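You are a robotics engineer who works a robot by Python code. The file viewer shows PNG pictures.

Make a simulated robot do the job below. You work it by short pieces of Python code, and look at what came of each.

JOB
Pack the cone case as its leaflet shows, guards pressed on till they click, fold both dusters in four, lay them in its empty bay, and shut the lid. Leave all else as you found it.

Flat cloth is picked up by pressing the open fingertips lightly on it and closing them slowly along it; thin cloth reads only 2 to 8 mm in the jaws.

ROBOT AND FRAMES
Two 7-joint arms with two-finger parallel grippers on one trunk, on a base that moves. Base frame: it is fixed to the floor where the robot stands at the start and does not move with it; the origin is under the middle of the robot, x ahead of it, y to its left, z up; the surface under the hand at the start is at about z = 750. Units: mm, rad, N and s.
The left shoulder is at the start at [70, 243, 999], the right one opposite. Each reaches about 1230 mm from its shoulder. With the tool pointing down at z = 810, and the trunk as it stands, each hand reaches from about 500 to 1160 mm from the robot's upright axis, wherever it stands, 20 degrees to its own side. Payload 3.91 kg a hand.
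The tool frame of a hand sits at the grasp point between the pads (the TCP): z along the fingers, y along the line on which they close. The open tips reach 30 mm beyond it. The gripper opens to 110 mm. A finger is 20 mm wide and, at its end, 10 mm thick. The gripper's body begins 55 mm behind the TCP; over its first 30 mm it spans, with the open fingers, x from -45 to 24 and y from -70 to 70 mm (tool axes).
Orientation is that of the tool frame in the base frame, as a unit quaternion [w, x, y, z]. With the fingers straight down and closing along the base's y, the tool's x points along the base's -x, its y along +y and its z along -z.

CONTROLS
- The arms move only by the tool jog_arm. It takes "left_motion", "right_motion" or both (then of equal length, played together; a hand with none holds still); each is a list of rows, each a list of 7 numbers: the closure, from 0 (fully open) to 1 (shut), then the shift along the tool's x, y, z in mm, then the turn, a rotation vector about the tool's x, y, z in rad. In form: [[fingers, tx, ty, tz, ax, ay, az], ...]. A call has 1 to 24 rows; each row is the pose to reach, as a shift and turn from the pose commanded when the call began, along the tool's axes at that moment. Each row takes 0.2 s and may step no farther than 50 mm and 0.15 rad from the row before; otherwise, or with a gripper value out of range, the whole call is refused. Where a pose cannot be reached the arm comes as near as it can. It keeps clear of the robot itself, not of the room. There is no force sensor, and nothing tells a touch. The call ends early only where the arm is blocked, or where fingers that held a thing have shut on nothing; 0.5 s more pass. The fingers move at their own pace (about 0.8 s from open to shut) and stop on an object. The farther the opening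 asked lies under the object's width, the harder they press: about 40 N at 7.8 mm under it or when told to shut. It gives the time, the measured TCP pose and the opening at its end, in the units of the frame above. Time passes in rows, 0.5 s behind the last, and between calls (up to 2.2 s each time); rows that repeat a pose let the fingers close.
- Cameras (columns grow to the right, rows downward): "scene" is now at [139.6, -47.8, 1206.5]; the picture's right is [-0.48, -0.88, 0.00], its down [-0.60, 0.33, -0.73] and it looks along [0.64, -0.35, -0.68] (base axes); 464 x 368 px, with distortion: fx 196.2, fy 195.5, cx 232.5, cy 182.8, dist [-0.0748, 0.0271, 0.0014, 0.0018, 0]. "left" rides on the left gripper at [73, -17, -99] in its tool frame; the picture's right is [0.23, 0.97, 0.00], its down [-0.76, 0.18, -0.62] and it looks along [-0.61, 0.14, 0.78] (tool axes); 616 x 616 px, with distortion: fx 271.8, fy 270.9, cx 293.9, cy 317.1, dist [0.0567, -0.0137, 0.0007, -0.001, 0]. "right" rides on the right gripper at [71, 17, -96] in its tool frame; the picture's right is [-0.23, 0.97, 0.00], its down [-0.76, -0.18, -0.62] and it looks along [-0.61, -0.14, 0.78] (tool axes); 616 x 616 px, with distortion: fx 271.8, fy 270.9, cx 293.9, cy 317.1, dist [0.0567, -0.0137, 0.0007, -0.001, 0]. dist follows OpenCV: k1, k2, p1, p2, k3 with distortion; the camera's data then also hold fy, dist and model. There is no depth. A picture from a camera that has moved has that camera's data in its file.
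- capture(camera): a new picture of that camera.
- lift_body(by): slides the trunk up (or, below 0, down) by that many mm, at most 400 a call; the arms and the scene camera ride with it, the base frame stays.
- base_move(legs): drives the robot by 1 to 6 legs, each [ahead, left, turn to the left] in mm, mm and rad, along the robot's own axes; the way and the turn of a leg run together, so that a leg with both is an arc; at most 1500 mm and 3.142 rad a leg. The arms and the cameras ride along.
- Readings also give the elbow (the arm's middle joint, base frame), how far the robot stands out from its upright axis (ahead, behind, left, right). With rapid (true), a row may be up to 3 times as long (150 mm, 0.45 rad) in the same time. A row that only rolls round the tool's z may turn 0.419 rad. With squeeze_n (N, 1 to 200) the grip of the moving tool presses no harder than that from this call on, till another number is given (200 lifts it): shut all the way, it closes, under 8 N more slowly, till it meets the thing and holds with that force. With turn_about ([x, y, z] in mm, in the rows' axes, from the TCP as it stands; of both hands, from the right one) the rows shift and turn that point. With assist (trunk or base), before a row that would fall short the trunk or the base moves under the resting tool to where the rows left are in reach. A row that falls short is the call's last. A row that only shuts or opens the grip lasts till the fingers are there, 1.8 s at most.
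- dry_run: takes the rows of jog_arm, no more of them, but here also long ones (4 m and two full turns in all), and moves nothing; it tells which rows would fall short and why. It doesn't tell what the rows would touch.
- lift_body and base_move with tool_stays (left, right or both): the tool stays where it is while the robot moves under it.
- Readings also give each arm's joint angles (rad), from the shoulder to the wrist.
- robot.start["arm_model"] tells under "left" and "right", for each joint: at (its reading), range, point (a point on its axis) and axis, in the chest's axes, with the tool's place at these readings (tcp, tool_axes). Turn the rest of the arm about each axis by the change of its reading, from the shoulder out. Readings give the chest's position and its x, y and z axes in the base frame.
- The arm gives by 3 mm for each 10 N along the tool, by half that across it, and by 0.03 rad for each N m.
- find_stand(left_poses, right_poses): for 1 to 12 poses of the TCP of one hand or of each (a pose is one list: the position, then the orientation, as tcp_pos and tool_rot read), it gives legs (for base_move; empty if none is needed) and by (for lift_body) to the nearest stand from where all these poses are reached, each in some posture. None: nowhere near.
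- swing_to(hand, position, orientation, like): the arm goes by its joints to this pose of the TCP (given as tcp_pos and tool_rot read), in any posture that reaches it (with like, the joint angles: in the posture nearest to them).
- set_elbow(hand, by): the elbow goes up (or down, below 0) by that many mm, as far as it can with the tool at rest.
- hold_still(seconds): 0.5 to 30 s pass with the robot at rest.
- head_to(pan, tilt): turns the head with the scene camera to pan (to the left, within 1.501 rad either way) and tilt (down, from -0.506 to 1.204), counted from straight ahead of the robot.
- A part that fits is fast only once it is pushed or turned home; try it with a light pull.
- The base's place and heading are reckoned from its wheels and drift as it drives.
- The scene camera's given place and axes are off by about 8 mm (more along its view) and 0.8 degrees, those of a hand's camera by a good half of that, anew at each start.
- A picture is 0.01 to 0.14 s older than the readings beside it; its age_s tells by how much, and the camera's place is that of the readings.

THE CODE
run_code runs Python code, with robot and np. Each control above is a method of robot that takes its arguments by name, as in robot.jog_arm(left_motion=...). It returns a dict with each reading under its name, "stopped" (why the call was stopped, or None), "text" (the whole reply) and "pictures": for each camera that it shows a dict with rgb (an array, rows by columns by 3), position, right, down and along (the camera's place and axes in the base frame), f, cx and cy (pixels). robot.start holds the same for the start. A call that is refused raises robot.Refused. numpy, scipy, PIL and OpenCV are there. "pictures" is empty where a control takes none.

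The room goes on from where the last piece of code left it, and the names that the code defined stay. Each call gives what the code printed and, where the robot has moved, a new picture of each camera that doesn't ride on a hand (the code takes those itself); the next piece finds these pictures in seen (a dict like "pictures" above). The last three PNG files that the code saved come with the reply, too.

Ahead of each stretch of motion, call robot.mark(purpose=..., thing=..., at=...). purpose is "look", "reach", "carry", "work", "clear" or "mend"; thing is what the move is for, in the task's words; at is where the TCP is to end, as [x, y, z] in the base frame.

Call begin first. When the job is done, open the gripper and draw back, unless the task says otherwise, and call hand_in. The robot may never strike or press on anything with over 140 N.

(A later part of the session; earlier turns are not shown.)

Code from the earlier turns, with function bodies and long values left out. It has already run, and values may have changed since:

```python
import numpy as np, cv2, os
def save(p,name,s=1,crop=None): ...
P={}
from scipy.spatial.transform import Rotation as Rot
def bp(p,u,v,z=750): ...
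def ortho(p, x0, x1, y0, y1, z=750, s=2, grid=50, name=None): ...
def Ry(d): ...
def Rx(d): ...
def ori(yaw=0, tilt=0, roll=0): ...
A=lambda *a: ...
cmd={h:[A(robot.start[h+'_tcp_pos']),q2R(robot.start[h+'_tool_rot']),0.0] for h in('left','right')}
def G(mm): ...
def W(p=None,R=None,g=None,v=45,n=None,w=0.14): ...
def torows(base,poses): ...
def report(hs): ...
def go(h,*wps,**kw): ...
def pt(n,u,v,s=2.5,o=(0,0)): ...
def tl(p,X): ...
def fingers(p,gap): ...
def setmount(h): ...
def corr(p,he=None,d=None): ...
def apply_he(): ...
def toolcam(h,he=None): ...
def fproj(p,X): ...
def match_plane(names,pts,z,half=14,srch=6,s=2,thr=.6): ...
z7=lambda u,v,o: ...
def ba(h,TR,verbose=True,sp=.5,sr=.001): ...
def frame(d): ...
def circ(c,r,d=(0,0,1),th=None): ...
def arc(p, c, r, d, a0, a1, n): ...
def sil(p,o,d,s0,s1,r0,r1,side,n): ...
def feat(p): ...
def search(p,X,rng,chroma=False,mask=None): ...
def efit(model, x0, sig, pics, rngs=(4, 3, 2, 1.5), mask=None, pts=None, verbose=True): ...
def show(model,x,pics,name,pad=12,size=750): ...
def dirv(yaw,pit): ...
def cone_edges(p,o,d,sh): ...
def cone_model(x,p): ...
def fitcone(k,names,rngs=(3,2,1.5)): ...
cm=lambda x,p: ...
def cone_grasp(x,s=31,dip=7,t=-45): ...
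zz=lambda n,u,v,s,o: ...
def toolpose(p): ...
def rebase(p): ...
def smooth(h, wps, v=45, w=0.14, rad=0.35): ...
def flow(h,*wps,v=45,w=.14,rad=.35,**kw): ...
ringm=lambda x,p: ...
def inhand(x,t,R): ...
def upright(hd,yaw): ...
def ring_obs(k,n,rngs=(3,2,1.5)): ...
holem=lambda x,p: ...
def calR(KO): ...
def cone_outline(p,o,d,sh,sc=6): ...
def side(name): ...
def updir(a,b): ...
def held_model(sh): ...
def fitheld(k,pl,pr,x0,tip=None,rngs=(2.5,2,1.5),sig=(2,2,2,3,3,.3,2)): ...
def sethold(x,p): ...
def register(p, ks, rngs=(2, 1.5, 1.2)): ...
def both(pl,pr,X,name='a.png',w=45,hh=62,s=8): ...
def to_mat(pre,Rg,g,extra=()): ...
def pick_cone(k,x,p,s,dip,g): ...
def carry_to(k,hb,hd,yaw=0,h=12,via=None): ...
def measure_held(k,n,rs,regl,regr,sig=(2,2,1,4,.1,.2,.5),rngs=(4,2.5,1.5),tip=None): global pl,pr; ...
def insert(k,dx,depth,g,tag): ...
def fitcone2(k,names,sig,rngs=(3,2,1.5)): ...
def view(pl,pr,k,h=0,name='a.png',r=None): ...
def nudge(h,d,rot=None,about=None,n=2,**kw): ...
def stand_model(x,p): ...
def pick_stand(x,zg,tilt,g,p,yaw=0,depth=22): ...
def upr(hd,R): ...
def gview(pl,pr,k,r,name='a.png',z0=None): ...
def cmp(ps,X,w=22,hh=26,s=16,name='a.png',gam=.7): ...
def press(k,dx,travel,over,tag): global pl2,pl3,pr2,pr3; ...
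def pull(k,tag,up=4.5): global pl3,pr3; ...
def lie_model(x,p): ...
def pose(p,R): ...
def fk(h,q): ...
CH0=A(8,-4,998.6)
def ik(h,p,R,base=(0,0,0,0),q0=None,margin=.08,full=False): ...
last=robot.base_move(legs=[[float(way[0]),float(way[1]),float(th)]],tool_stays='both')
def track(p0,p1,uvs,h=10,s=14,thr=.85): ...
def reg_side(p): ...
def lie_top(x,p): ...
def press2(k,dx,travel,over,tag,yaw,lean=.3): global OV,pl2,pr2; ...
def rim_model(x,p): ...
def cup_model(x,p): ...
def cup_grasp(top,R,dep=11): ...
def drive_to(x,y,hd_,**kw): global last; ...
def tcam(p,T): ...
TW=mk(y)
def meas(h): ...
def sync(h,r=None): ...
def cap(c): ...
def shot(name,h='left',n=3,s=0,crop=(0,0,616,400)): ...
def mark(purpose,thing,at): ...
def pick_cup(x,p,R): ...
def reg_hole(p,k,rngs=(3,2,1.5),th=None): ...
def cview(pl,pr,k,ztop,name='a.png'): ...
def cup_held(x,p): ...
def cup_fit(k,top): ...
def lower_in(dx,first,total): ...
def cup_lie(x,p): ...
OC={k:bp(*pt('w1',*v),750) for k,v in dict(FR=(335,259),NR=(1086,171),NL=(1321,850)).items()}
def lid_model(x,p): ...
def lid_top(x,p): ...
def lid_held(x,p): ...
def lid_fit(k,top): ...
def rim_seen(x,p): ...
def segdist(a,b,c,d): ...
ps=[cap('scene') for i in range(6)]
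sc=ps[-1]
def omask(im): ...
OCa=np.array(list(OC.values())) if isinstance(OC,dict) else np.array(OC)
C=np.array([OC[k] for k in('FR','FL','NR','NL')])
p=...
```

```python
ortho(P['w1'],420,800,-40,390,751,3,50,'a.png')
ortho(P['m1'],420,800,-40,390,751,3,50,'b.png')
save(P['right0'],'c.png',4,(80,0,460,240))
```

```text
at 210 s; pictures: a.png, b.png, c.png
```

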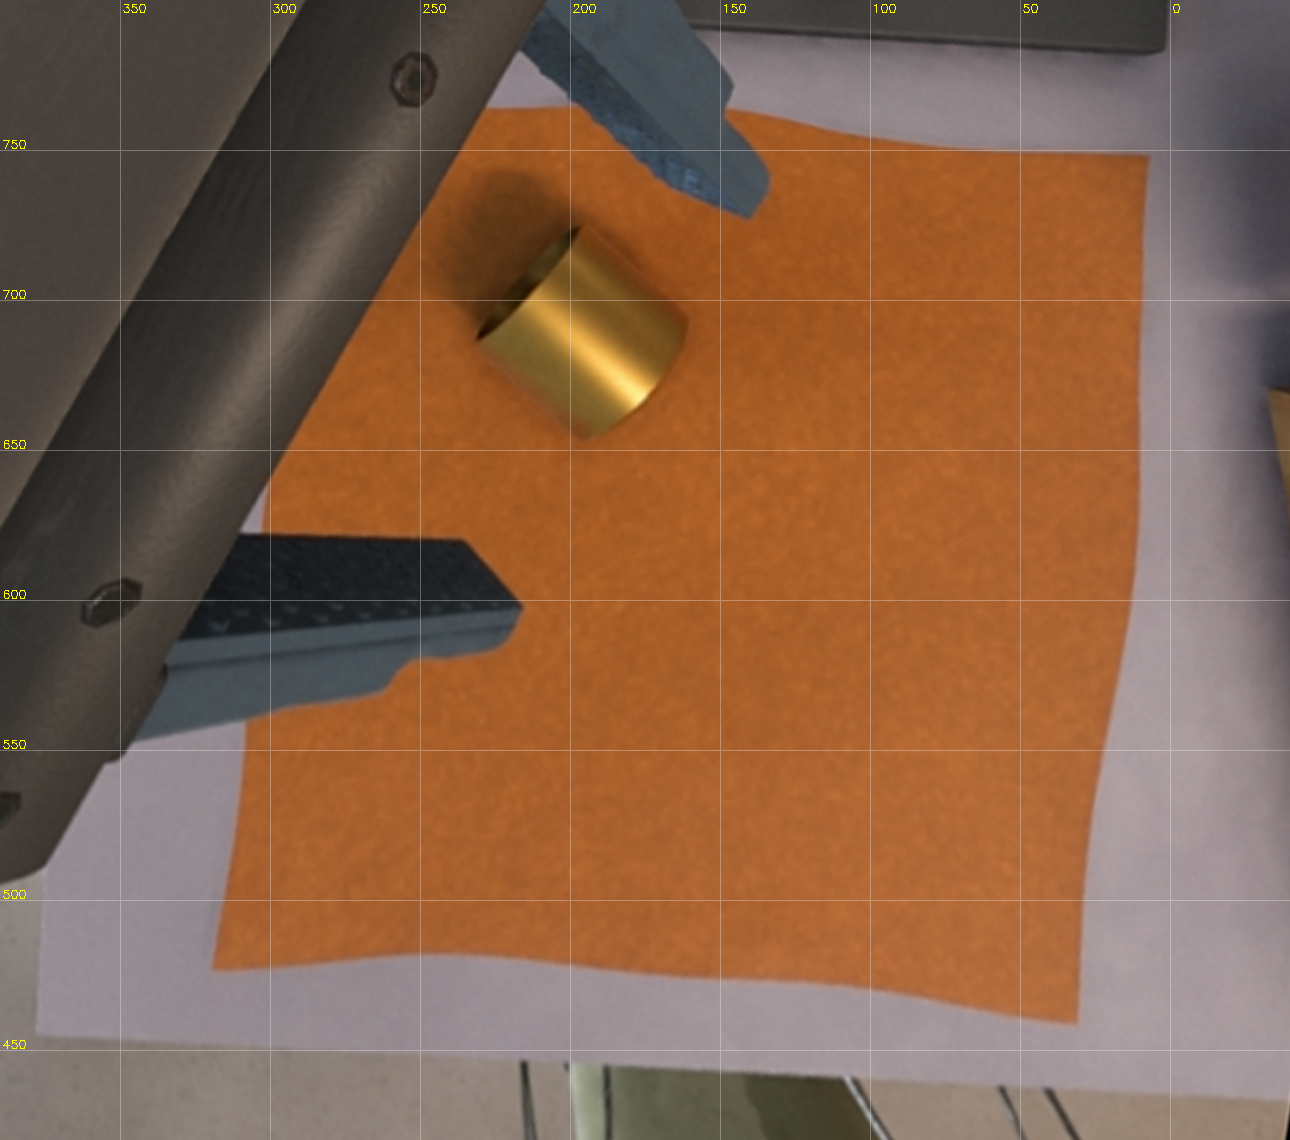

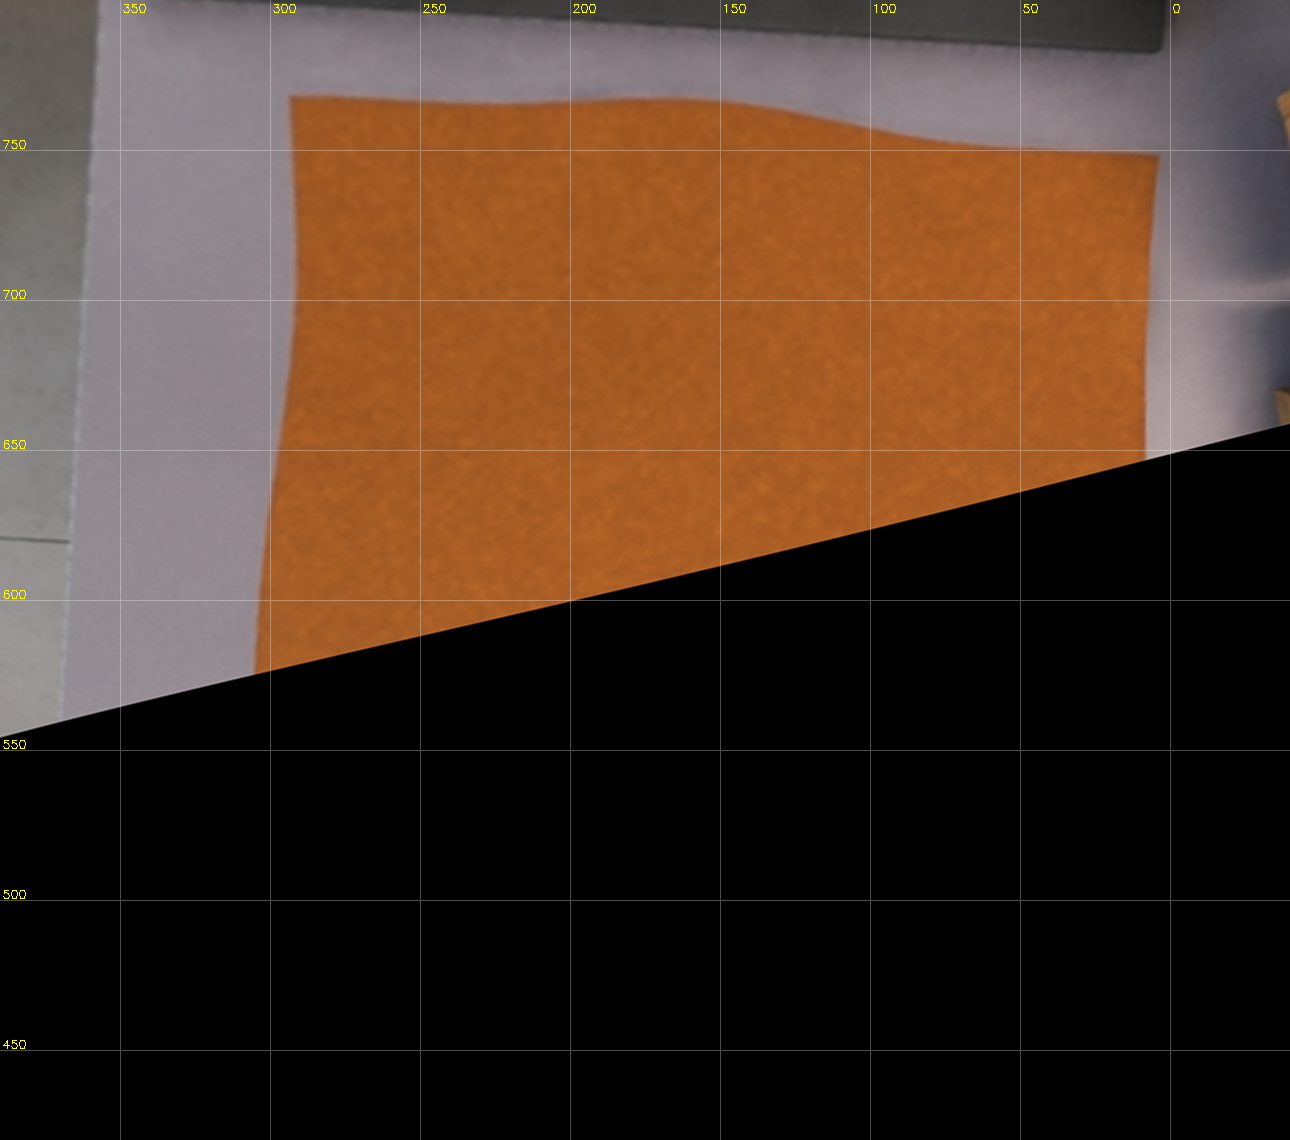

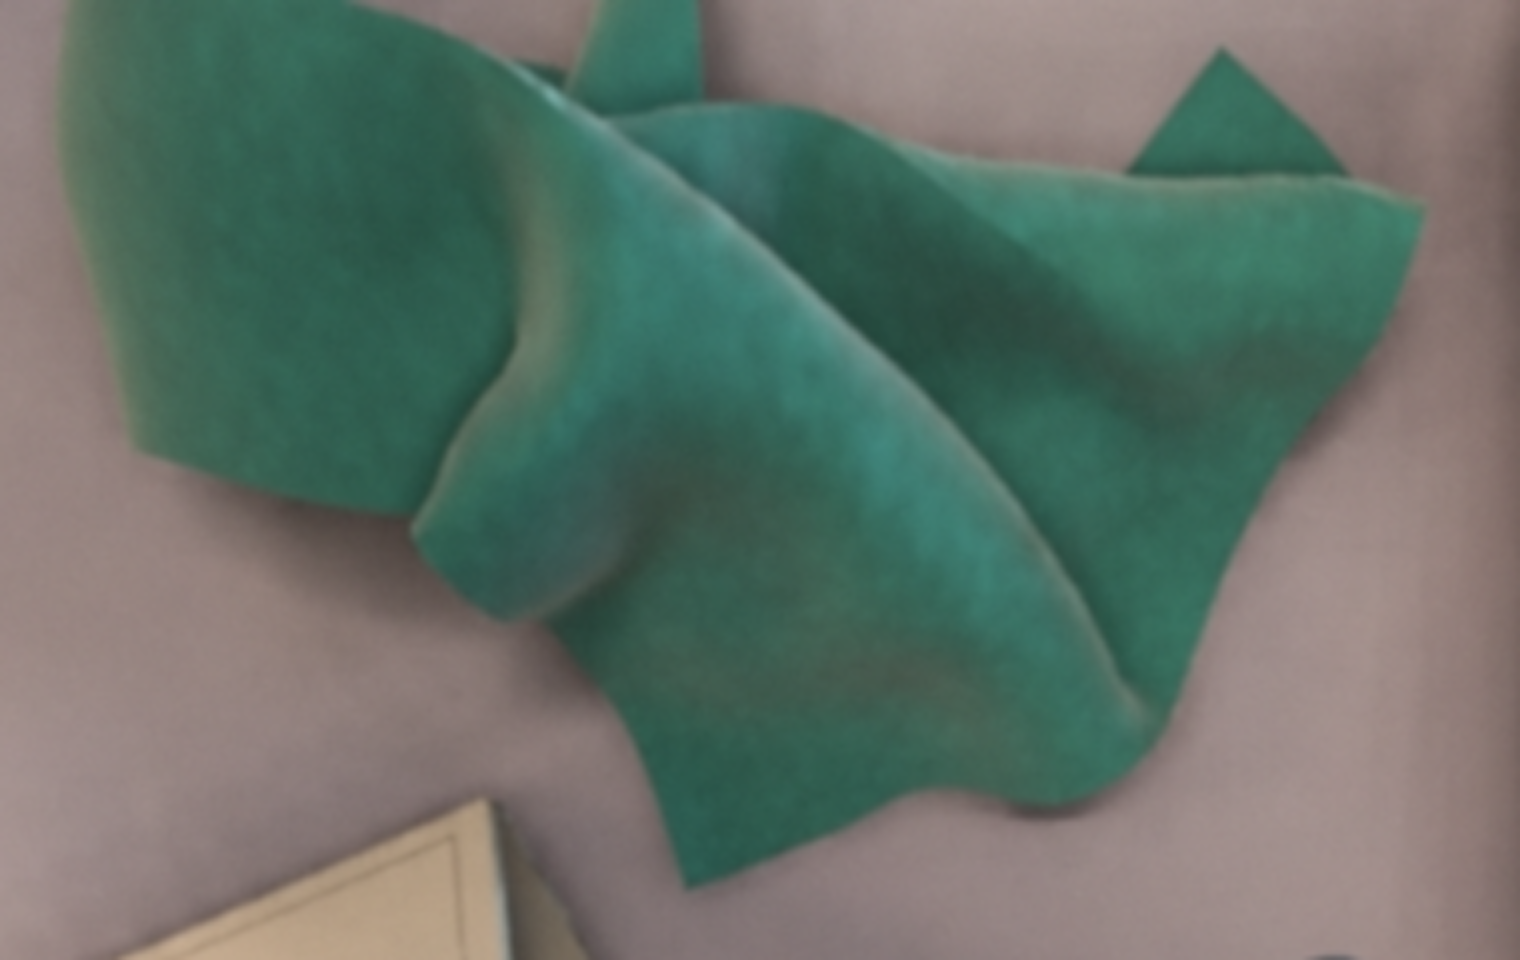

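```python
print(TW)
def tip2tcp(p,R): return A(p)-30*R[:,2]
def dseg(a,b,c,d):
    t=np.linspace(0,1,25);X=a+np.outer(t,b-a);Y=c+np.outer(t,d-c);return np.linalg.norm(X[:,None]-Y[None],axis=2).min()
LIDE=[(A(714,-27,999),A(802,-11,981)),(A(802,-11,981),A(880,-440,981)),(A(714,-27,999),A(793,-457,999)),(A(676,-34,802),A(714,-27,999)),(A(764,-17,784),A(802,-11,981)),(A(756,-464,802),A(793,-457,999))]
LEAF=[(A(635,-708,750),A(725,-693,1030)),(A(725,-693,1030),A(790,-1108,1030)),(A(725,-693,1030),A(815,-678,750)),(A(680,-700,890),A(745,-1115,890)),(A(657,-704,820),A(722,-1119,820))]
def chk(seq,base,qs=None,pr=True):
    qs=qs or {h:A(last[h+'_joint angles']) for h in('left','right')};worst=[]
    for name,d in seq:
        S={};txt=name
        for h,(p,R) in d.items():
            e,q,pts=ik(h,p,R,base=base,q0=qs[h],full=True);qs[h]=q
            S[h]=[(pts[1],pts[3]),(pts[3],pts[4]),(pts[4],pts[5]),(pts[5],A(p)-85*R[:,2])]
            cl=min(dseg(*s,*x) for s in S[h] for x in LIDE+LEAF)
            txt+=' | %s e%.0f j4 %.2f j5 %.2f j6 %.2f j7 %.2f elb %s obs %.0f'%(h[0],e,q[3],q[4],q[5],q[6],np.round(pts[3]).astype(int).tolist(),cl)
            worst.append((e,cl))
        if len(S)==2:
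            dd=min(dseg(*s,*t) for s in S['left'] for t in S['right']);txt+=' | arms %.0f'%dd
        if pr: print(txt)
    return qs
def T(tip,R): return (tip2tcp(tip,R),R)
seq=[('mid',dict(left=T((620,150,870),ori(-130)),right=T((450,0,870),ori(40,20)))),
('pinch1',dict(left=T((745,270,750),ori(-185)),right=T((495,292,750),ori(-5)))),
('drag',dict(left=T((745,365,830),Rx(-10)@ori(-185)),right=T((495,387,830),Rx(-10)@ori(-5)))),
('rel1',dict(left=T((725,190,765),Rx(38)@ori(-185)),right=T((475,212,765),Rx(38)@ori(-5)))),
('pinch2',dict(left=T((735,275,750),ori(-95,10)),right=T((725,165,750),ori(85,10)))),
('rel2',dict(left=T((520,295,770),Ry(-40)@ori(-95,10)),right=T((510,185,770),Ry(-40)@ori(85,10))))]
for b in [(0,0,0,150),(-80,200,0,150),(-100,260,-10,150),(-100,300,-15,200)]:
    print(b);chk(seq,b)
```

```text
[array([[ 1.,  0.,  0.],
       [-0.,  1., -0.],
       [-0.,  0.,  1.]]), array([-1.5, -0.8,  0. ])]
(0, 0, 0, 150)
mid | l e0 j4 2.15 j5 1.64 j6 -1.16 j7 -0.96 elb [467, 585, 1286] obs 199 | r e42 j4 2.43 j5 1.00 j6 -1.84 j7 0.95 elb [472, -481, 875] obs 278 | arms 254
pinch1 | l e0 j4 1.82 j5 1.60 j6 -1.07 j7 -2.27 elb [465, 608, 1211] obs 286 | r e0 j4 1.80 j5 0.92 j6 -1.93 j7 1.72 elb [494, -185, 817] obs 169 | arms 208
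drag | l e0 j4 1.81 j5 1.78 j6 -1.11 j7 -2.56 elb [370, 689, 1214] obs 400 | r e0 j4 1.54 j5 1.24 j6 -1.93 j7 1.85 elb [549, -66, 968] obs 155 | arms 165
rel1 | l e0 j4 1.78 j5 1.50 j6 -1.54 j7 -1.89 elb [573, 419, 1246] obs 87 | r e0 j4 2.16 j5 0.93 j6 -1.23 j7 1.67 elb [452, -404, 800] obs 214 | arms 240
pinch2 | l e0 j4 1.82 j5 1.73 j6 -0.95 j7 -0.83 elb [438, 636, 1204] obs 312 | r e0 j4 1.62 j5 1.24 j6 -1.44 j7 -0.16 elb [567, -349, 960] obs 23 | arms 150
rel2 | l e41 j4 2.43 j5 0.29 j6 -0.80 j7 -0.01 elb [251, 753, 1164] obs 420 | r e0 j4 2.21 j5 0.35 j6 -1.75 j7 0.36 elb [551, -319, 911] obs 218 | arms 150
(-80, 200, 0, 150)
mid | l e0 j4 1.82 j5 1.77 j6 -1.15 j7 -0.90 elb [492, 592, 1287] obs 199 | r e20 j4 2.43 j5 1.16 j6 -1.56 j7 0.50 elb [218, -491, 946] obs 285 | arms 266
pinch1 | l e0 j4 1.55 j5 1.70 j6 -1.11 j7 -2.17 elb [492, 642, 1189] obs 286 | r e0 j4 1.98 j5 0.97 j6 -1.93 j7 1.51 elb [396, -174, 815] obs 232 | arms 216
drag | l e0 j4 1.64 j5 1.80 j6 -1.10 j7 -2.36 elb [428, 755, 1209] obs 400 | r e0 j4 1.82 j5 1.27 j6 -1.93 j7 1.74 elb [500, -69, 967] obs 198 | arms 193
rel1 | l e0 j4 1.35 j5 1.68 j6 -1.59 j7 -1.99 elb [528, 425, 1212] obs 87 | r e0 j4 2.19 j5 1.24 j6 -1.11 j7 1.33 elb [300, -387, 869] obs 243 | arms 231
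pinch2 | l e0 j4 1.59 j5 1.84 j6 -0.93 j7 -0.70 elb [479, 669, 1204] obs 312 | r e0 j4 1.61 j5 1.32 j6 -1.42 j7 -0.44 elb [441, -287, 974] obs 65 | arms 150
rel2 | l e0 j4 2.37 j5 0.41 j6 -1.18 j7 0.27 elb [404, 791, 1139] obs 420 | r e0 j4 2.34 j5 0.31 j6 -1.51 j7 0.04 elb [354, -352, 893] obs 316 | arms 150
(-100, 260, -10, 150)
mid | l e0 j4 1.82 j5 1.77 j6 -1.16 j7 -0.83 elb [523, 601, 1285] obs 199 | r e0 j4 2.34 j5 1.29 j6 -1.10 j7 0.50 elb [157, -482, 1162] obs 285 | arms 266
pinch1 | l e0 j4 1.58 j5 1.69 j6 -1.10 j7 -2.10 elb [523, 659, 1193] obs 286 | r e0 j4 1.92 j5 1.36 j6 -1.38 j7 1.59 elb [423, -193, 1070] obs 242 | arms 225
drag | l e0 j4 1.69 j5 1.78 j6 -1.08 j7 -2.27 elb [461, 781, 1212] obs 400 | r e0 j4 1.78 j5 1.51 j6 -1.59 j7 1.67 elb [463, -68, 1126] obs 260 | arms 206
rel1 | l e0 j4 1.34 j5 1.70 j6 -1.61 j7 -1.95 elb [548, 438, 1207] obs 87 | r e0 j4 2.08 j5 1.48 j6 -0.88 j7 1.20 elb [272, -378, 990] obs 247 | arms 235
pinch2 | l e0 j4 1.62 j5 1.80 j6 -0.93 j7 -0.61 elb [510, 692, 1201] obs 312 | r e0 j4 1.46 j5 1.53 j6 -1.24 j7 -0.58 elb [398, -243, 1061] obs 84 | arms 150
rel2 | l e0 j4 2.38 j5 0.41 j6 -1.28 j7 0.33 elb [458, 792, 1125] obs 420 | r e0 j4 2.26 j5 0.41 j6 -1.33 j7 0.03 elb [288, -347, 958] obs 316 | arms 150
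(-100, 300, -15, 200)
mid | l e0 j4 1.81 j5 1.70 j6 -1.13 j7 -0.76 elb [556, 600, 1301] obs 199 | r e0 j4 2.26 j5 1.25 j6 -1.04 j7 0.40 elb [116, -452, 1184] obs 285 | arms 266
pinch1 | l e0 j4 1.57 j5 1.65 j6 -1.05 j7 -2.03 elb [552, 661, 1217] obs 286 | r e0 j4 1.87 j5 1.26 j6 -1.41 j7 1.48 elb [375, -185, 1062] obs 270 | arms 232
drag | l e0 j4 1.71 j5 1.72 j6 -1.01 j7 -2.20 elb [495, 791, 1241] obs 400 | r e0 j4 1.77 j5 1.38 j6 -1.62 j7 1.60 elb [428, -66, 1114] obs 280 | arms 217
rel1 | l e0 j4 1.30 j5 1.69 j6 -1.59 j7 -1.91 elb [566, 436, 1221] obs 87 | r e0 j4 1.99 j5 1.50 j6 -0.90 j7 1.04 elb [219, -349, 1003] obs 248 | arms 238
pinch2 | l e0 j4 1.62 j5 1.71 j6 -0.90 j7 -0.53 elb [539, 701, 1212] obs 312 | r e0 j4 1.37 j5 1.51 j6 -1.22 j7 -0.68 elb [367, -208, 1079] obs 97 | arms 150
rel2 | l e0 j4 2.34 j5 0.33 j6 -1.33 j7 0.39 elb [498, 781, 1130] obs 420 | r e0 j4 2.19 j5 0.36 j6 -1.20 j7 -0.04 elb [230, -331, 987] obs 316 | arms 150
at 210 s; pictures: none, as the robot has not moved
```

```python
p=P['z4r']
for u,v in[(1332,30),(1195,197),(1540,10),(1500,150),(1250,0)]:
    print(u,v,bp(*pt('z4r',u,v),0))
ortho(p,-800,1200,0,1800,0,.5,200,'a.png')
save(p,'b.png',2)
save(P['z4l'],'c.png',1.5)
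for u,v in[(263,655),(200,205),(0,190),(330,270)]: print(bp(*pt('z4l',u,v),0),bp(*pt('z4l',u,v),250))
```

```text
1332 30 [-667.9 1731.     0. ]
1195 197 [-748.9 2551.9    0. ]
1540 10 [-1238.9  1959.4     0. ]
1500 150 [-1958.3  3058.      0. ]
1250 0 [-387.9 1492.5    0. ]
[  56.4 -759.6    0. ] [ 174.1 -571.8  250. ]
[  -3.3 -238.1    0. ] [ 130.2 -187.8  250. ]
[-182.1 -307.8    0. ] [  -1.5 -239.2  250. ]
[ 117.9 -238.6    0. ] [ 219.4 -188.3  250. ]
at 210 s; pictures: a.png, b.png, c.png
```

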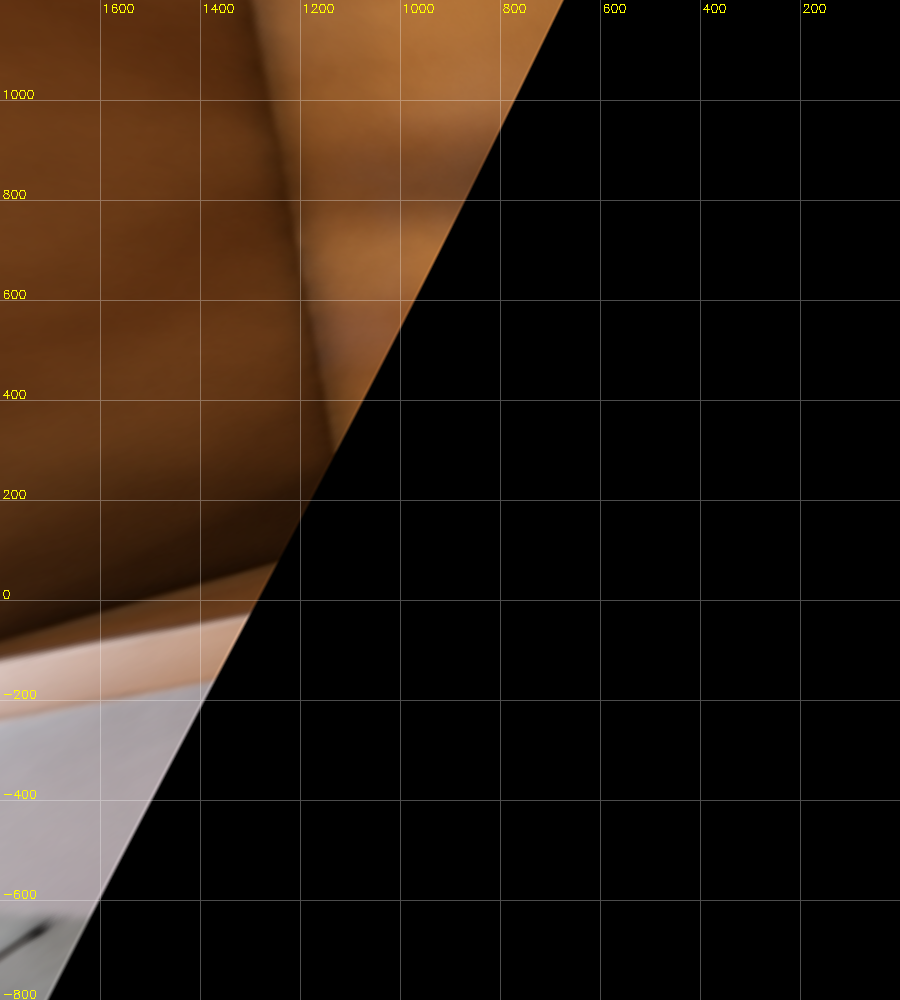

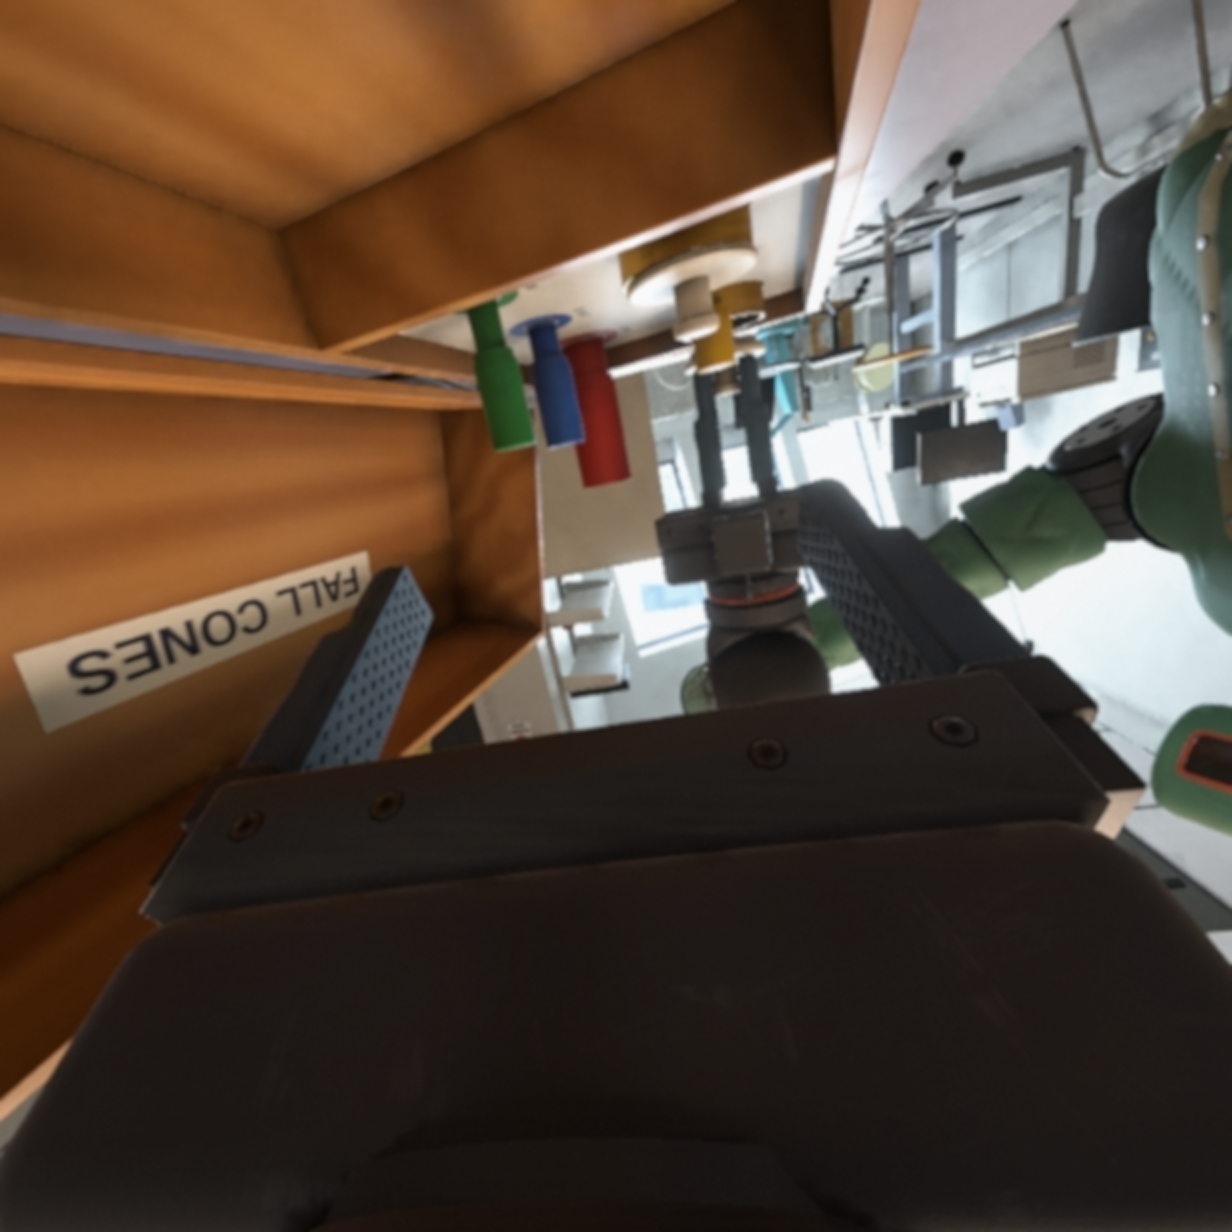

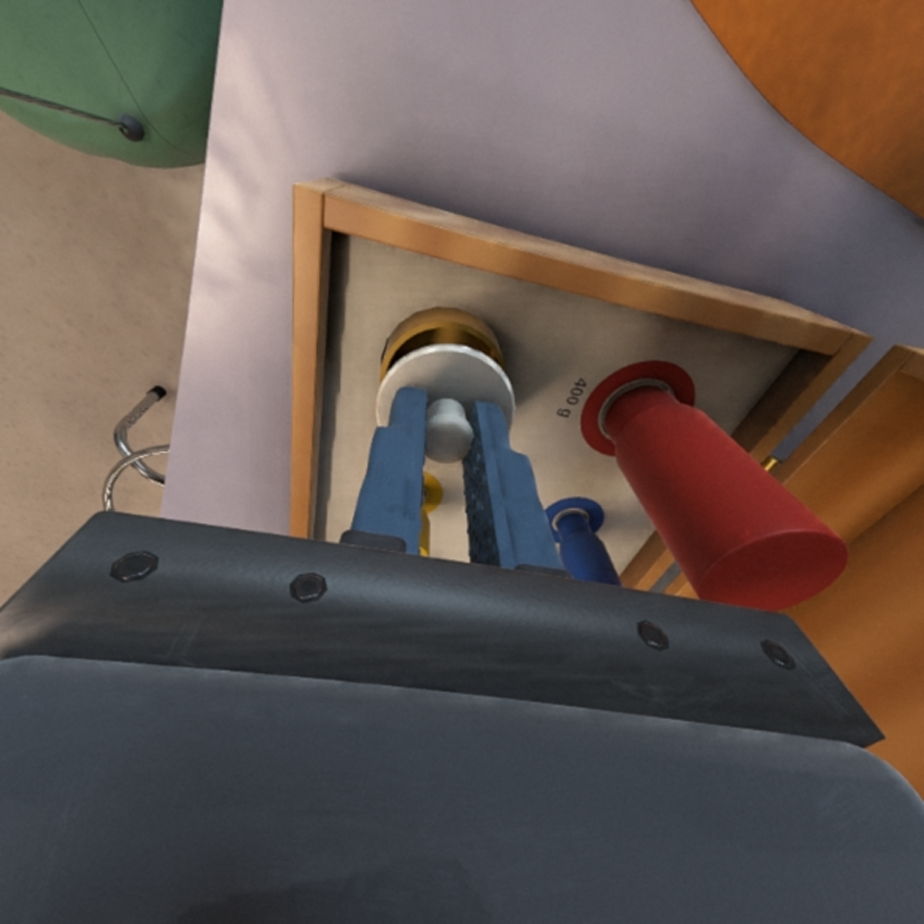

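```python
mark('clear','second cup lid',cmd['left'][0]+A(0,0,160))
go('left',W(cmd['left'][0]+A(0,0,2),g=G(50),n=1))
last=robot.lift_body(by=160);sync('left');sync('right');print(last['stopped']);report(['left','right'])
p=shot('z6',s=2.5);q=shot('z6r','right',s=2)
```

```text
left tcp [ 533.1 -112.8  836.5] err [-0.  -2.1 -3.5] rot err(deg) [ 0.2 -0.3  0.1] gap 49.6 t 210.9
None
left tcp [ 533.4 -112.4  995.8] err [0. 0. 0.] rot err(deg) [0. 0. 0.] gap 49.6 t 213.4
right tcp [ 599.6 -374.1 1058.1] err [0. 0. 0.] rot err(deg) [0. 0. 0.] gap 110.0 t 213.4
at 213 s; pictures: scene, z6.png, z6r.png
```

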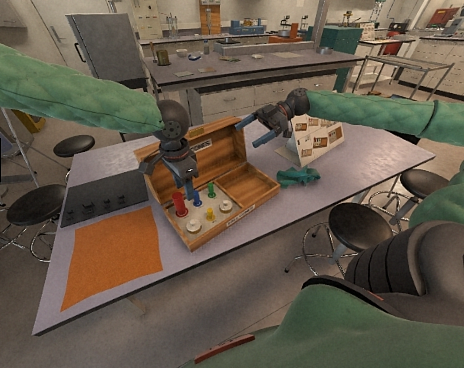

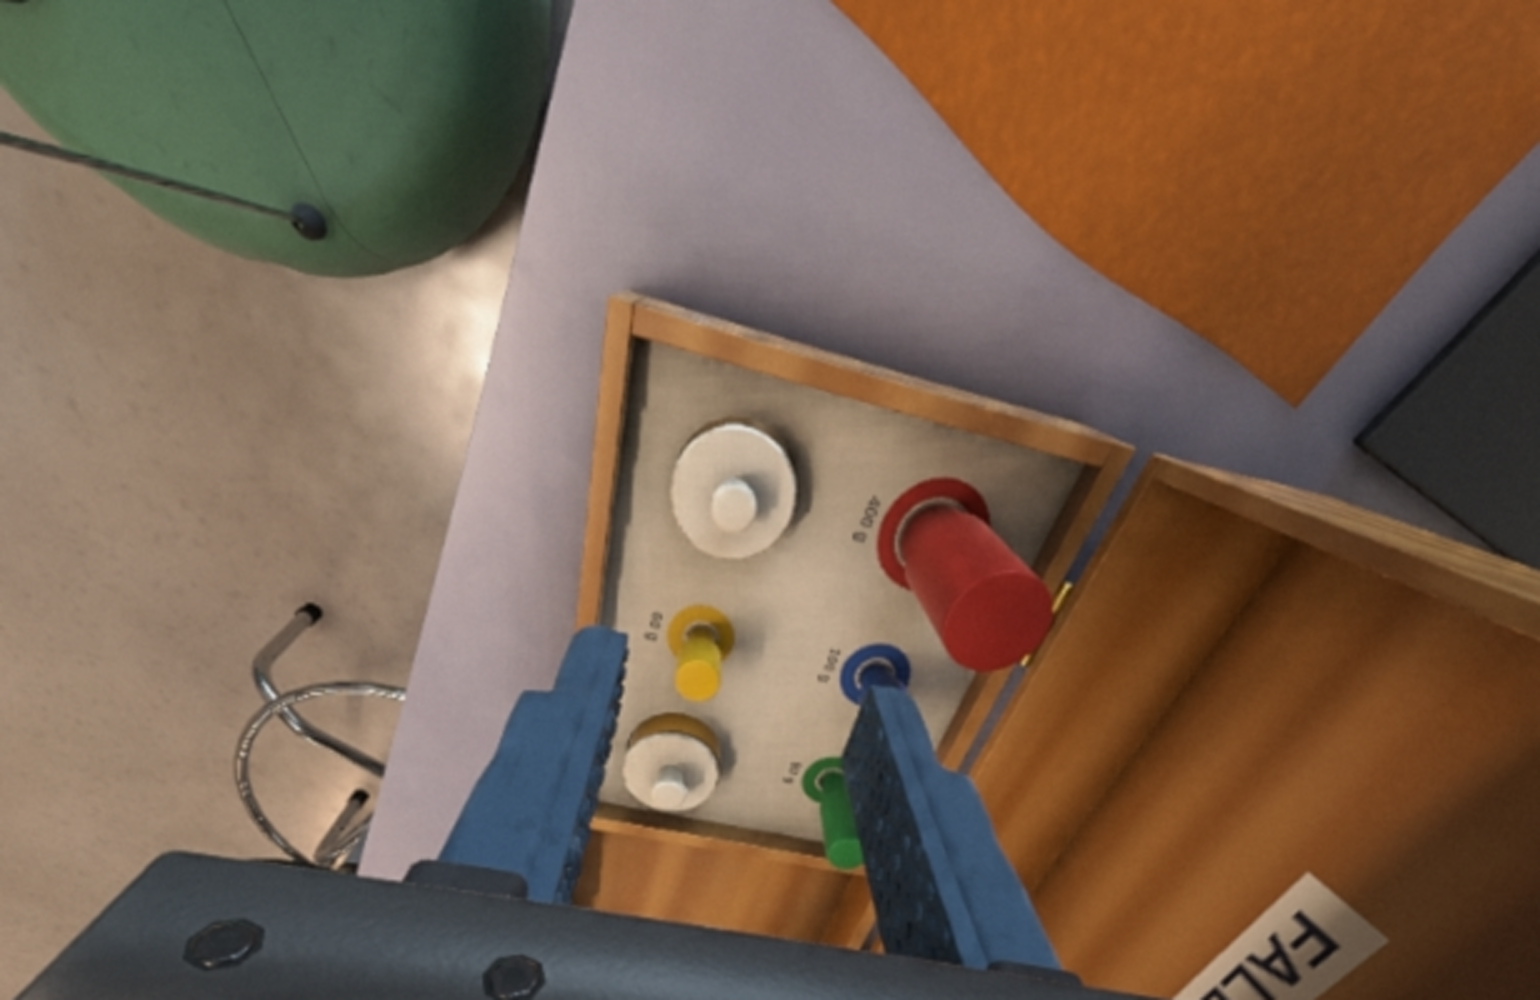

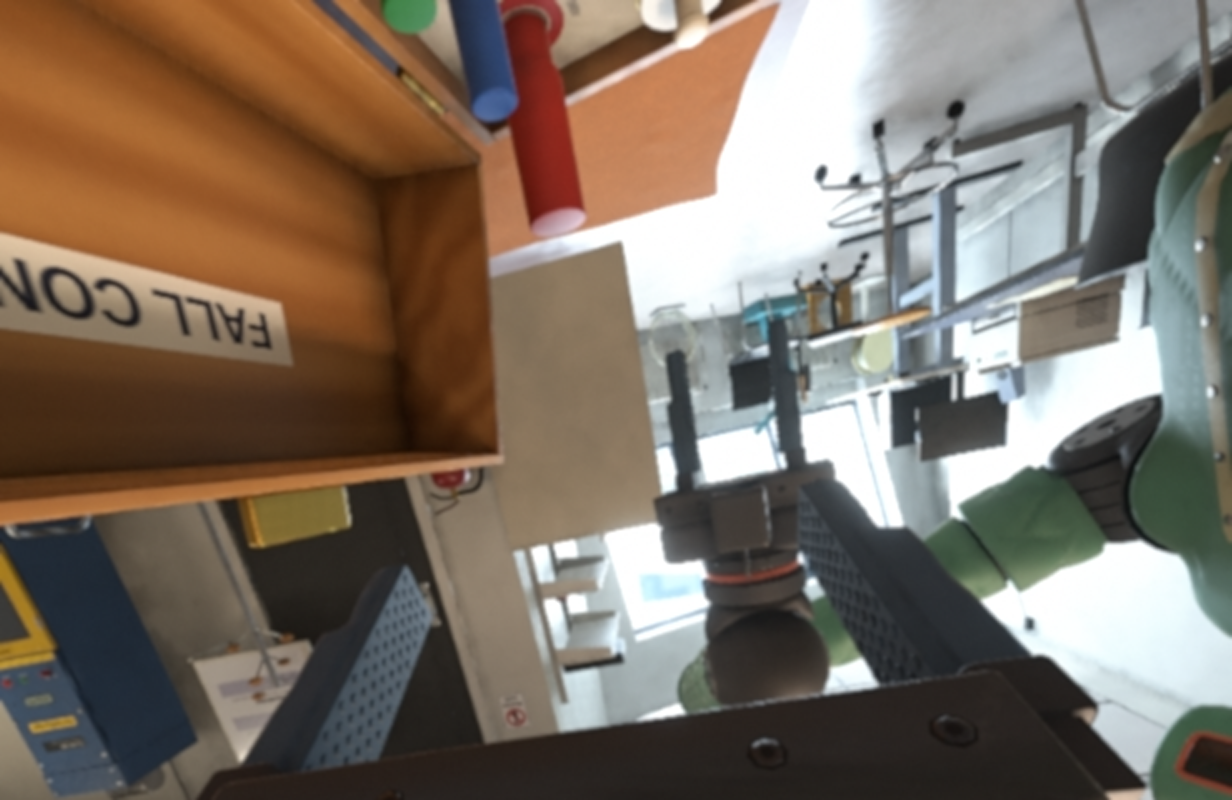

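```python
mark('reach','orange duster',(745,270,780))
drive_to(-130,280,-10)
last=robot.head_to(pan=0.0,tilt=0.8);print(last['text'])
def scene(name=None,s=3,n=5):
    ps=[cap('scene') for i in range(n)];p=ps[-1];p['rgb']=np.mean([q['rgb'] for q in ps],0).round().astype('u1')
    if name: P[name]=p;save(p,name+'.png',s)
    return p
sc=scene('s1');pl=shot('o0l',s=2);pr=shot('o0r','right',s=2)
```

```text
None [-132.4, 285.9, -0.166]
left tcp [376.1  80.8 997.4] err [0. 0. 0.] rot err(deg) [0. 0. 0.] gap 49.6 t 216.0
right tcp [ 393.9 -187.5 1059.7] err [0. 0. 0.] rot err(deg) [0. 0. 0.] gap 110.0 t 216.0
time: 217.3
left_tcp_pos: [376.9, 84.8, 997.0]
left_tool_rot: [0.001, 0.698, 0.716, 0.002]
left_finger_gap: 49.6
left_joint angles: [2.082, 0.25, -1.984, 2.115, 1.878, -1.101, 0.311]
left_elbow: [458.0, 534.0, 1407.0]
right_tcp_pos: [398.3, -183.7, 1058.7]
right_tool_rot: [0.44, -0.515, 0.645, 0.353]
right_finger_gap: 110.0
right_joint angles: [1.785, 1.508, -1.843, 2.07, 2.709, -0.977, -1.384]
right_elbow: [-122.0, -508.0, 1164.0]
trunk travel left (down, up): [-605.0, 335.0]
robot x, y, heading: [-132.2, 285.5, -0.166]
stands out: [670.0, 270.0, 430.0, 870.0]
chest position: [-124.7, 278.2, 1158.7]
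chest axes: [[0.9865, -0.1638, -0.0076], [0.1638, 0.9865, 0.0043], [0.0068, -0.0055, 1.0]]
head pan, tilt: [-0.002, 0.798]
at 217 s; pictures: scene, s1.png, o0l.png, o0r.png
```

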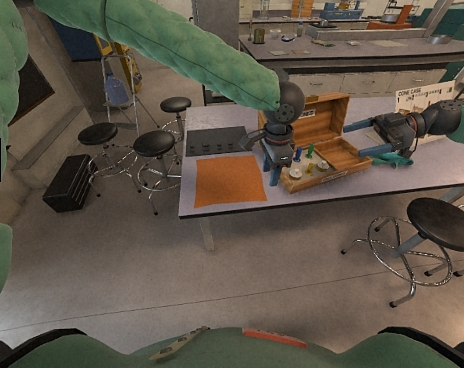

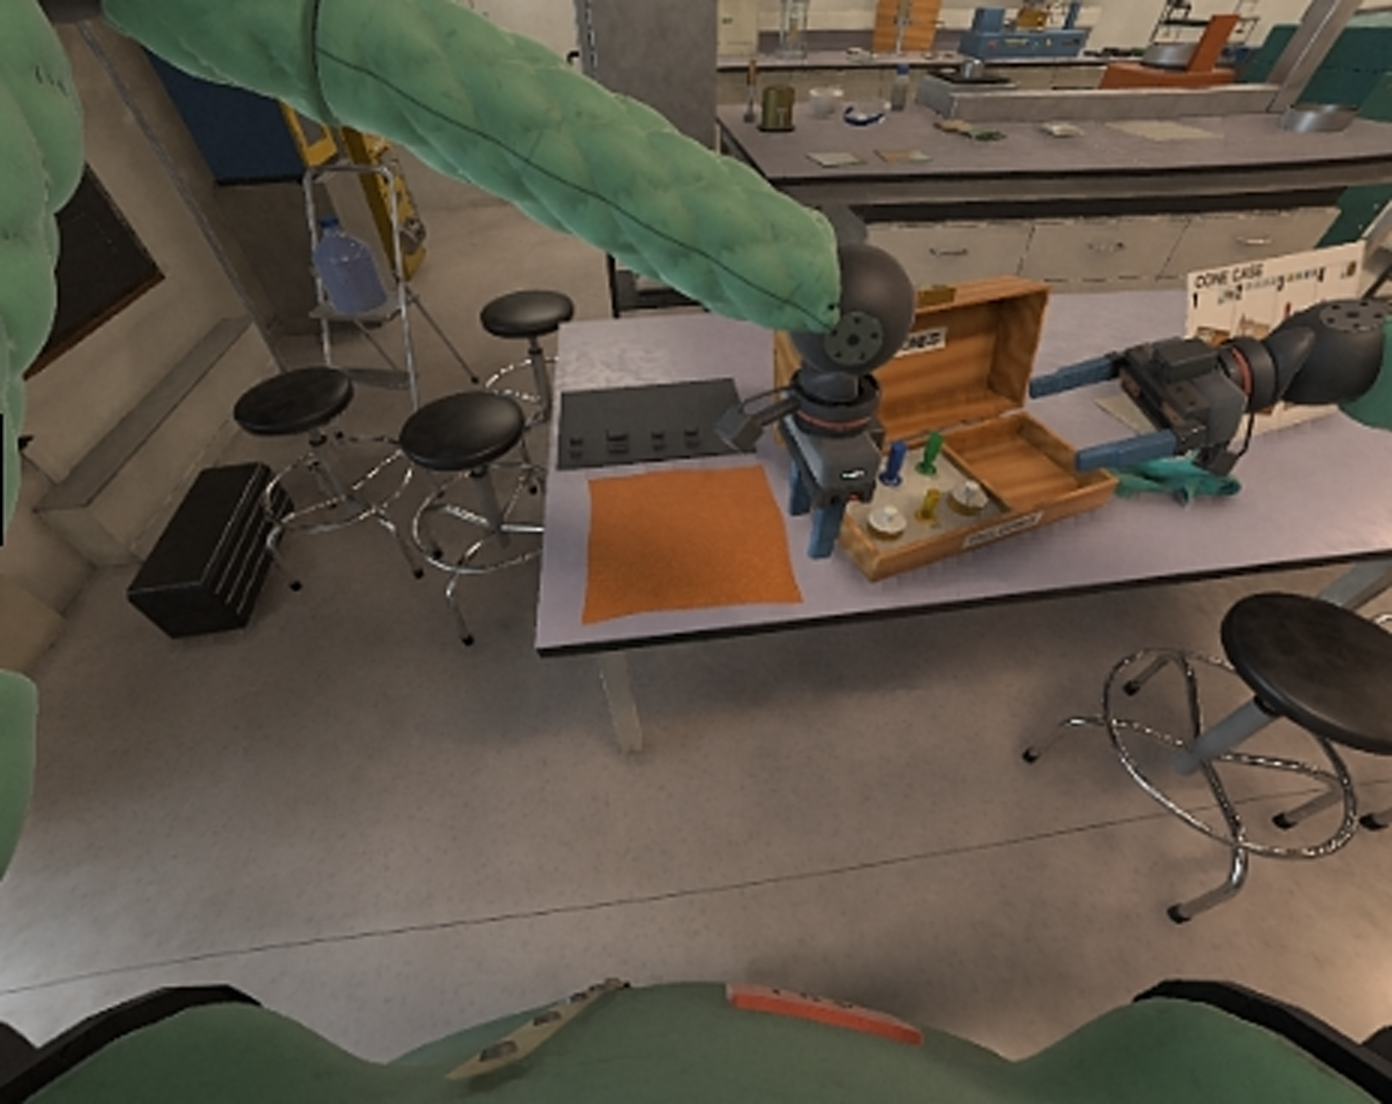

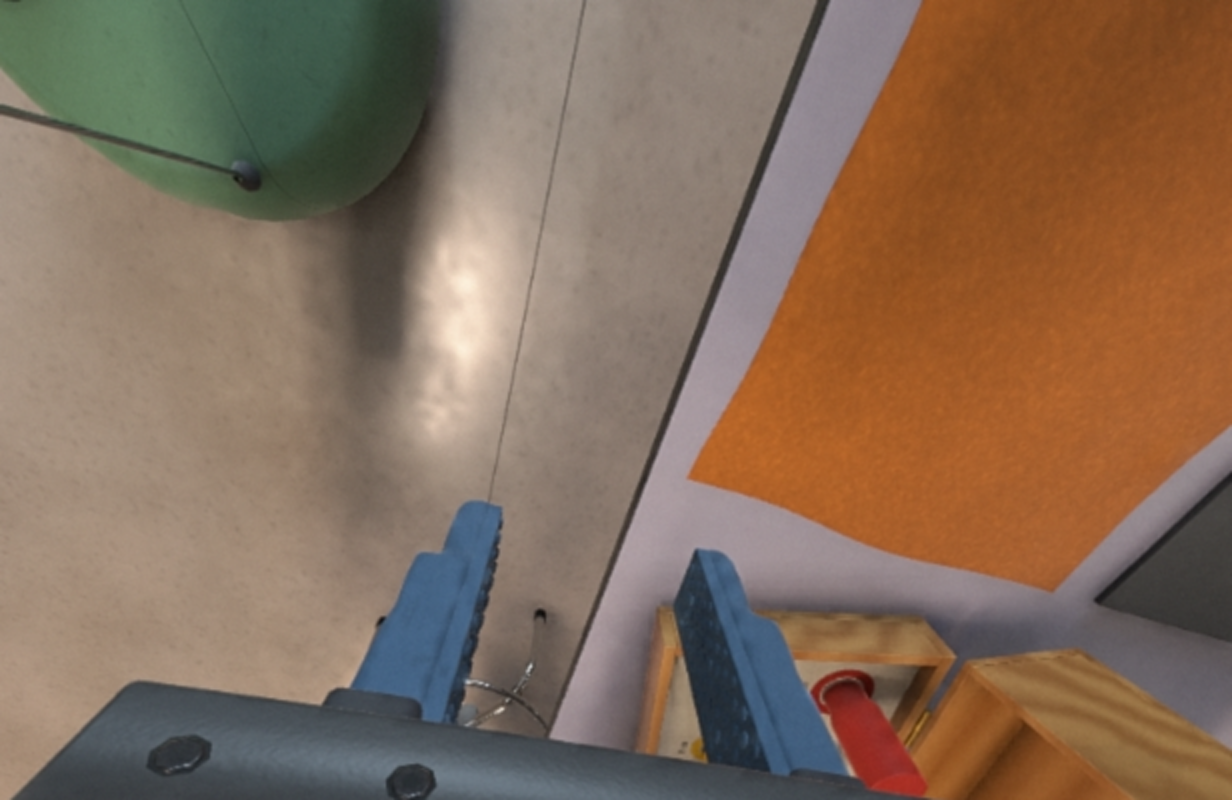

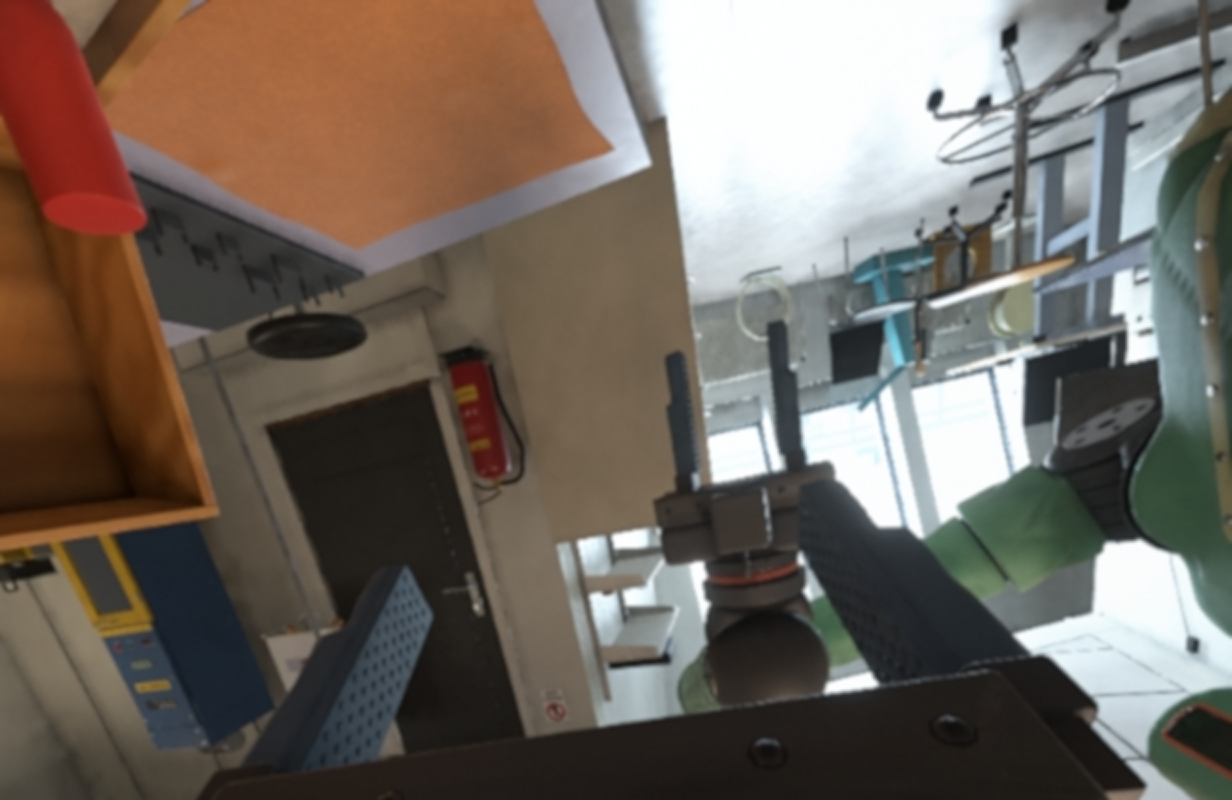

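```python
print('NR',bp(*pt('o0l',688,479,2),751),'FR',bp(*pt('o0l',1053,591,2),751),'mat',bp(*pt('o0l',1095,601,2),757))
print('NL',bp(*pt('o0r',613,149,2),751),'FL',bp(*pt('o0r',358,248,2),751),'tab',bp(*pt('o0r',651,164,2),749.6))
print(OC)
print('z6 FR',bp(*pt('z6',1296,408),751),'mat',bp(*pt('z6',1355,441),757))
```

```text
NR [454.5  33.5 751. ] FR [744.4  13.7 751. ] mat [772.7  15.6 757. ]
NL [474.1 320.6 751. ] FL [760.5 295.8 751. ] tab [450.2 381.6 749.6]
{'FR': array([747.8,   6.1, 750. ]), 'NR': array([457.2,  30.5, 750. ]), 'NL': array([475.9, 319.5, 750. ]), 'FL': array([767., 294., 750.])}
z6 FR [745.9   4.5 751. ] mat [775.8   4.6 757. ]
at 217 s; pictures: none, as the robot has not moved
```

```python
OC=dict(NR=A(454.5,33.5,751),FR=A(744,12,751),NL=A(474,321,751),FL=A(762,297,751))
def dry2(left=None,right=None):
    d={h:list(v) for h,v in(('left',left),('right',right)) if v};N=max(len(v) for v in d.values())
    for h in d: d[h]+=[d[h][-1]]*(N-len(d[h]))
    idx=np.unique(np.linspace(0,N-1,min(N,24)).round().astype(int))
    print(N,robot.dry_run(**{h+'_motion':torows(cmd[h],[d[h][i] for i in idx]) for h in d})['text'])
def stretch(ps,h,N):
    # resample a pose list to N rows
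    L=[cmd[h]]+list(ps);out=[]
    for t in np.linspace(0,len(ps),N+1)[1:]:
        i=min(int(t),len(ps)-1);f=t-i;a,b=L[i],L[i+1]
        out.append([a[0]+(b[0]-a[0])*f,a[1]@Rot.from_rotvec(Rot.from_matrix(a[1].T@b[1]).as_rotvec()*f).as_matrix(),a[2]+(b[2]-a[2])*f])
    return out
def both(wl,wr,v=45,w=.14):
    a=smooth('left',wl,v,w);b=smooth('right',wr,v,w);N=max(len(a),len(b));return dict(left=stretch(a,'left',N),right=stretch(b,'right',N))
def base_now():
    x,y,h=last['robot x, y, heading'];return (x,y,np.degrees(h),last['chest position'][2]-CH0[2])
def chk2(d,step=3):
    N=max(len(v) for v in d.values());idx=sorted(set(list(range(step-1,N,step))+[N-1]))
    chk([(str(i),{h:(v[min(i,len(v)-1)][0],v[min(i,len(v)-1)][1]) for h,v in d.items()}) for i in idx],base_now())
ex=A(.9965,-.083,0);ey=A(.083,.9965,0)
RF=ori(-184.8);RN=ori(-4.8)
pF=OC['FL']-18*ex-34*ey;pN=OC['NL']+18*ex-34*ey;pF[2]=pN[2]=780;print(pF,pN)
d=both([W((620,230,930),ori(-150),G(46)),W(pF+A(0,0,45),RF)],[W((430,20,990),ori(45,35),G(70)),W((480,240,880),ori(0,3),G(46)),W(pN+A(0,0,45),RN)])
dry2(**d);chk2(d)
```

```text
[741.2 264.6 780. ] [489.1 285.6 780. ]
15 every row is in reach
2 | l e0 j4 2.04 j5 1.83 j6 -1.14 j7 -0.15 elb [472, 582, 1368] obs 315 | r e0 j4 2.24 j5 2.17 j6 -0.70 j7 -0.72 elb [-74, -507, 1181] obs 361 | arms 288
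5 | l e0 j4 1.95 j5 1.80 j6 -1.17 j7 -0.67 elb [476, 635, 1331] obs 277 | r e0 j4 2.35 j5 1.43 j6 -0.80 j7 0.31 elb [65, -478, 1215] obs 324 | arms 240
8 | l e0 j4 1.82 j5 1.77 j6 -1.19 j7 -1.20 elb [478, 669, 1295] obs 268 | r e0 j4 2.29 j5 1.29 j6 -1.05 j7 0.95 elb [225, -389, 1239] obs 313 | arms 224
11 | l e0 j4 1.66 j5 1.75 j6 -1.18 j7 -1.71 elb [487, 671, 1251] obs 276 | r e0 j4 2.11 j5 1.43 j6 -1.20 j7 1.34 elb [338, -271, 1232] obs 327 | arms 226
14 | l e0 j4 1.49 j5 1.74 j6 -1.16 j7 -2.13 elb [497, 657, 1208] obs 282 | r e0 j4 1.92 j5 1.51 j6 -1.24 j7 1.53 elb [395, -178, 1180] obs 283 | arms 221
at 217 s; pictures: scene
```

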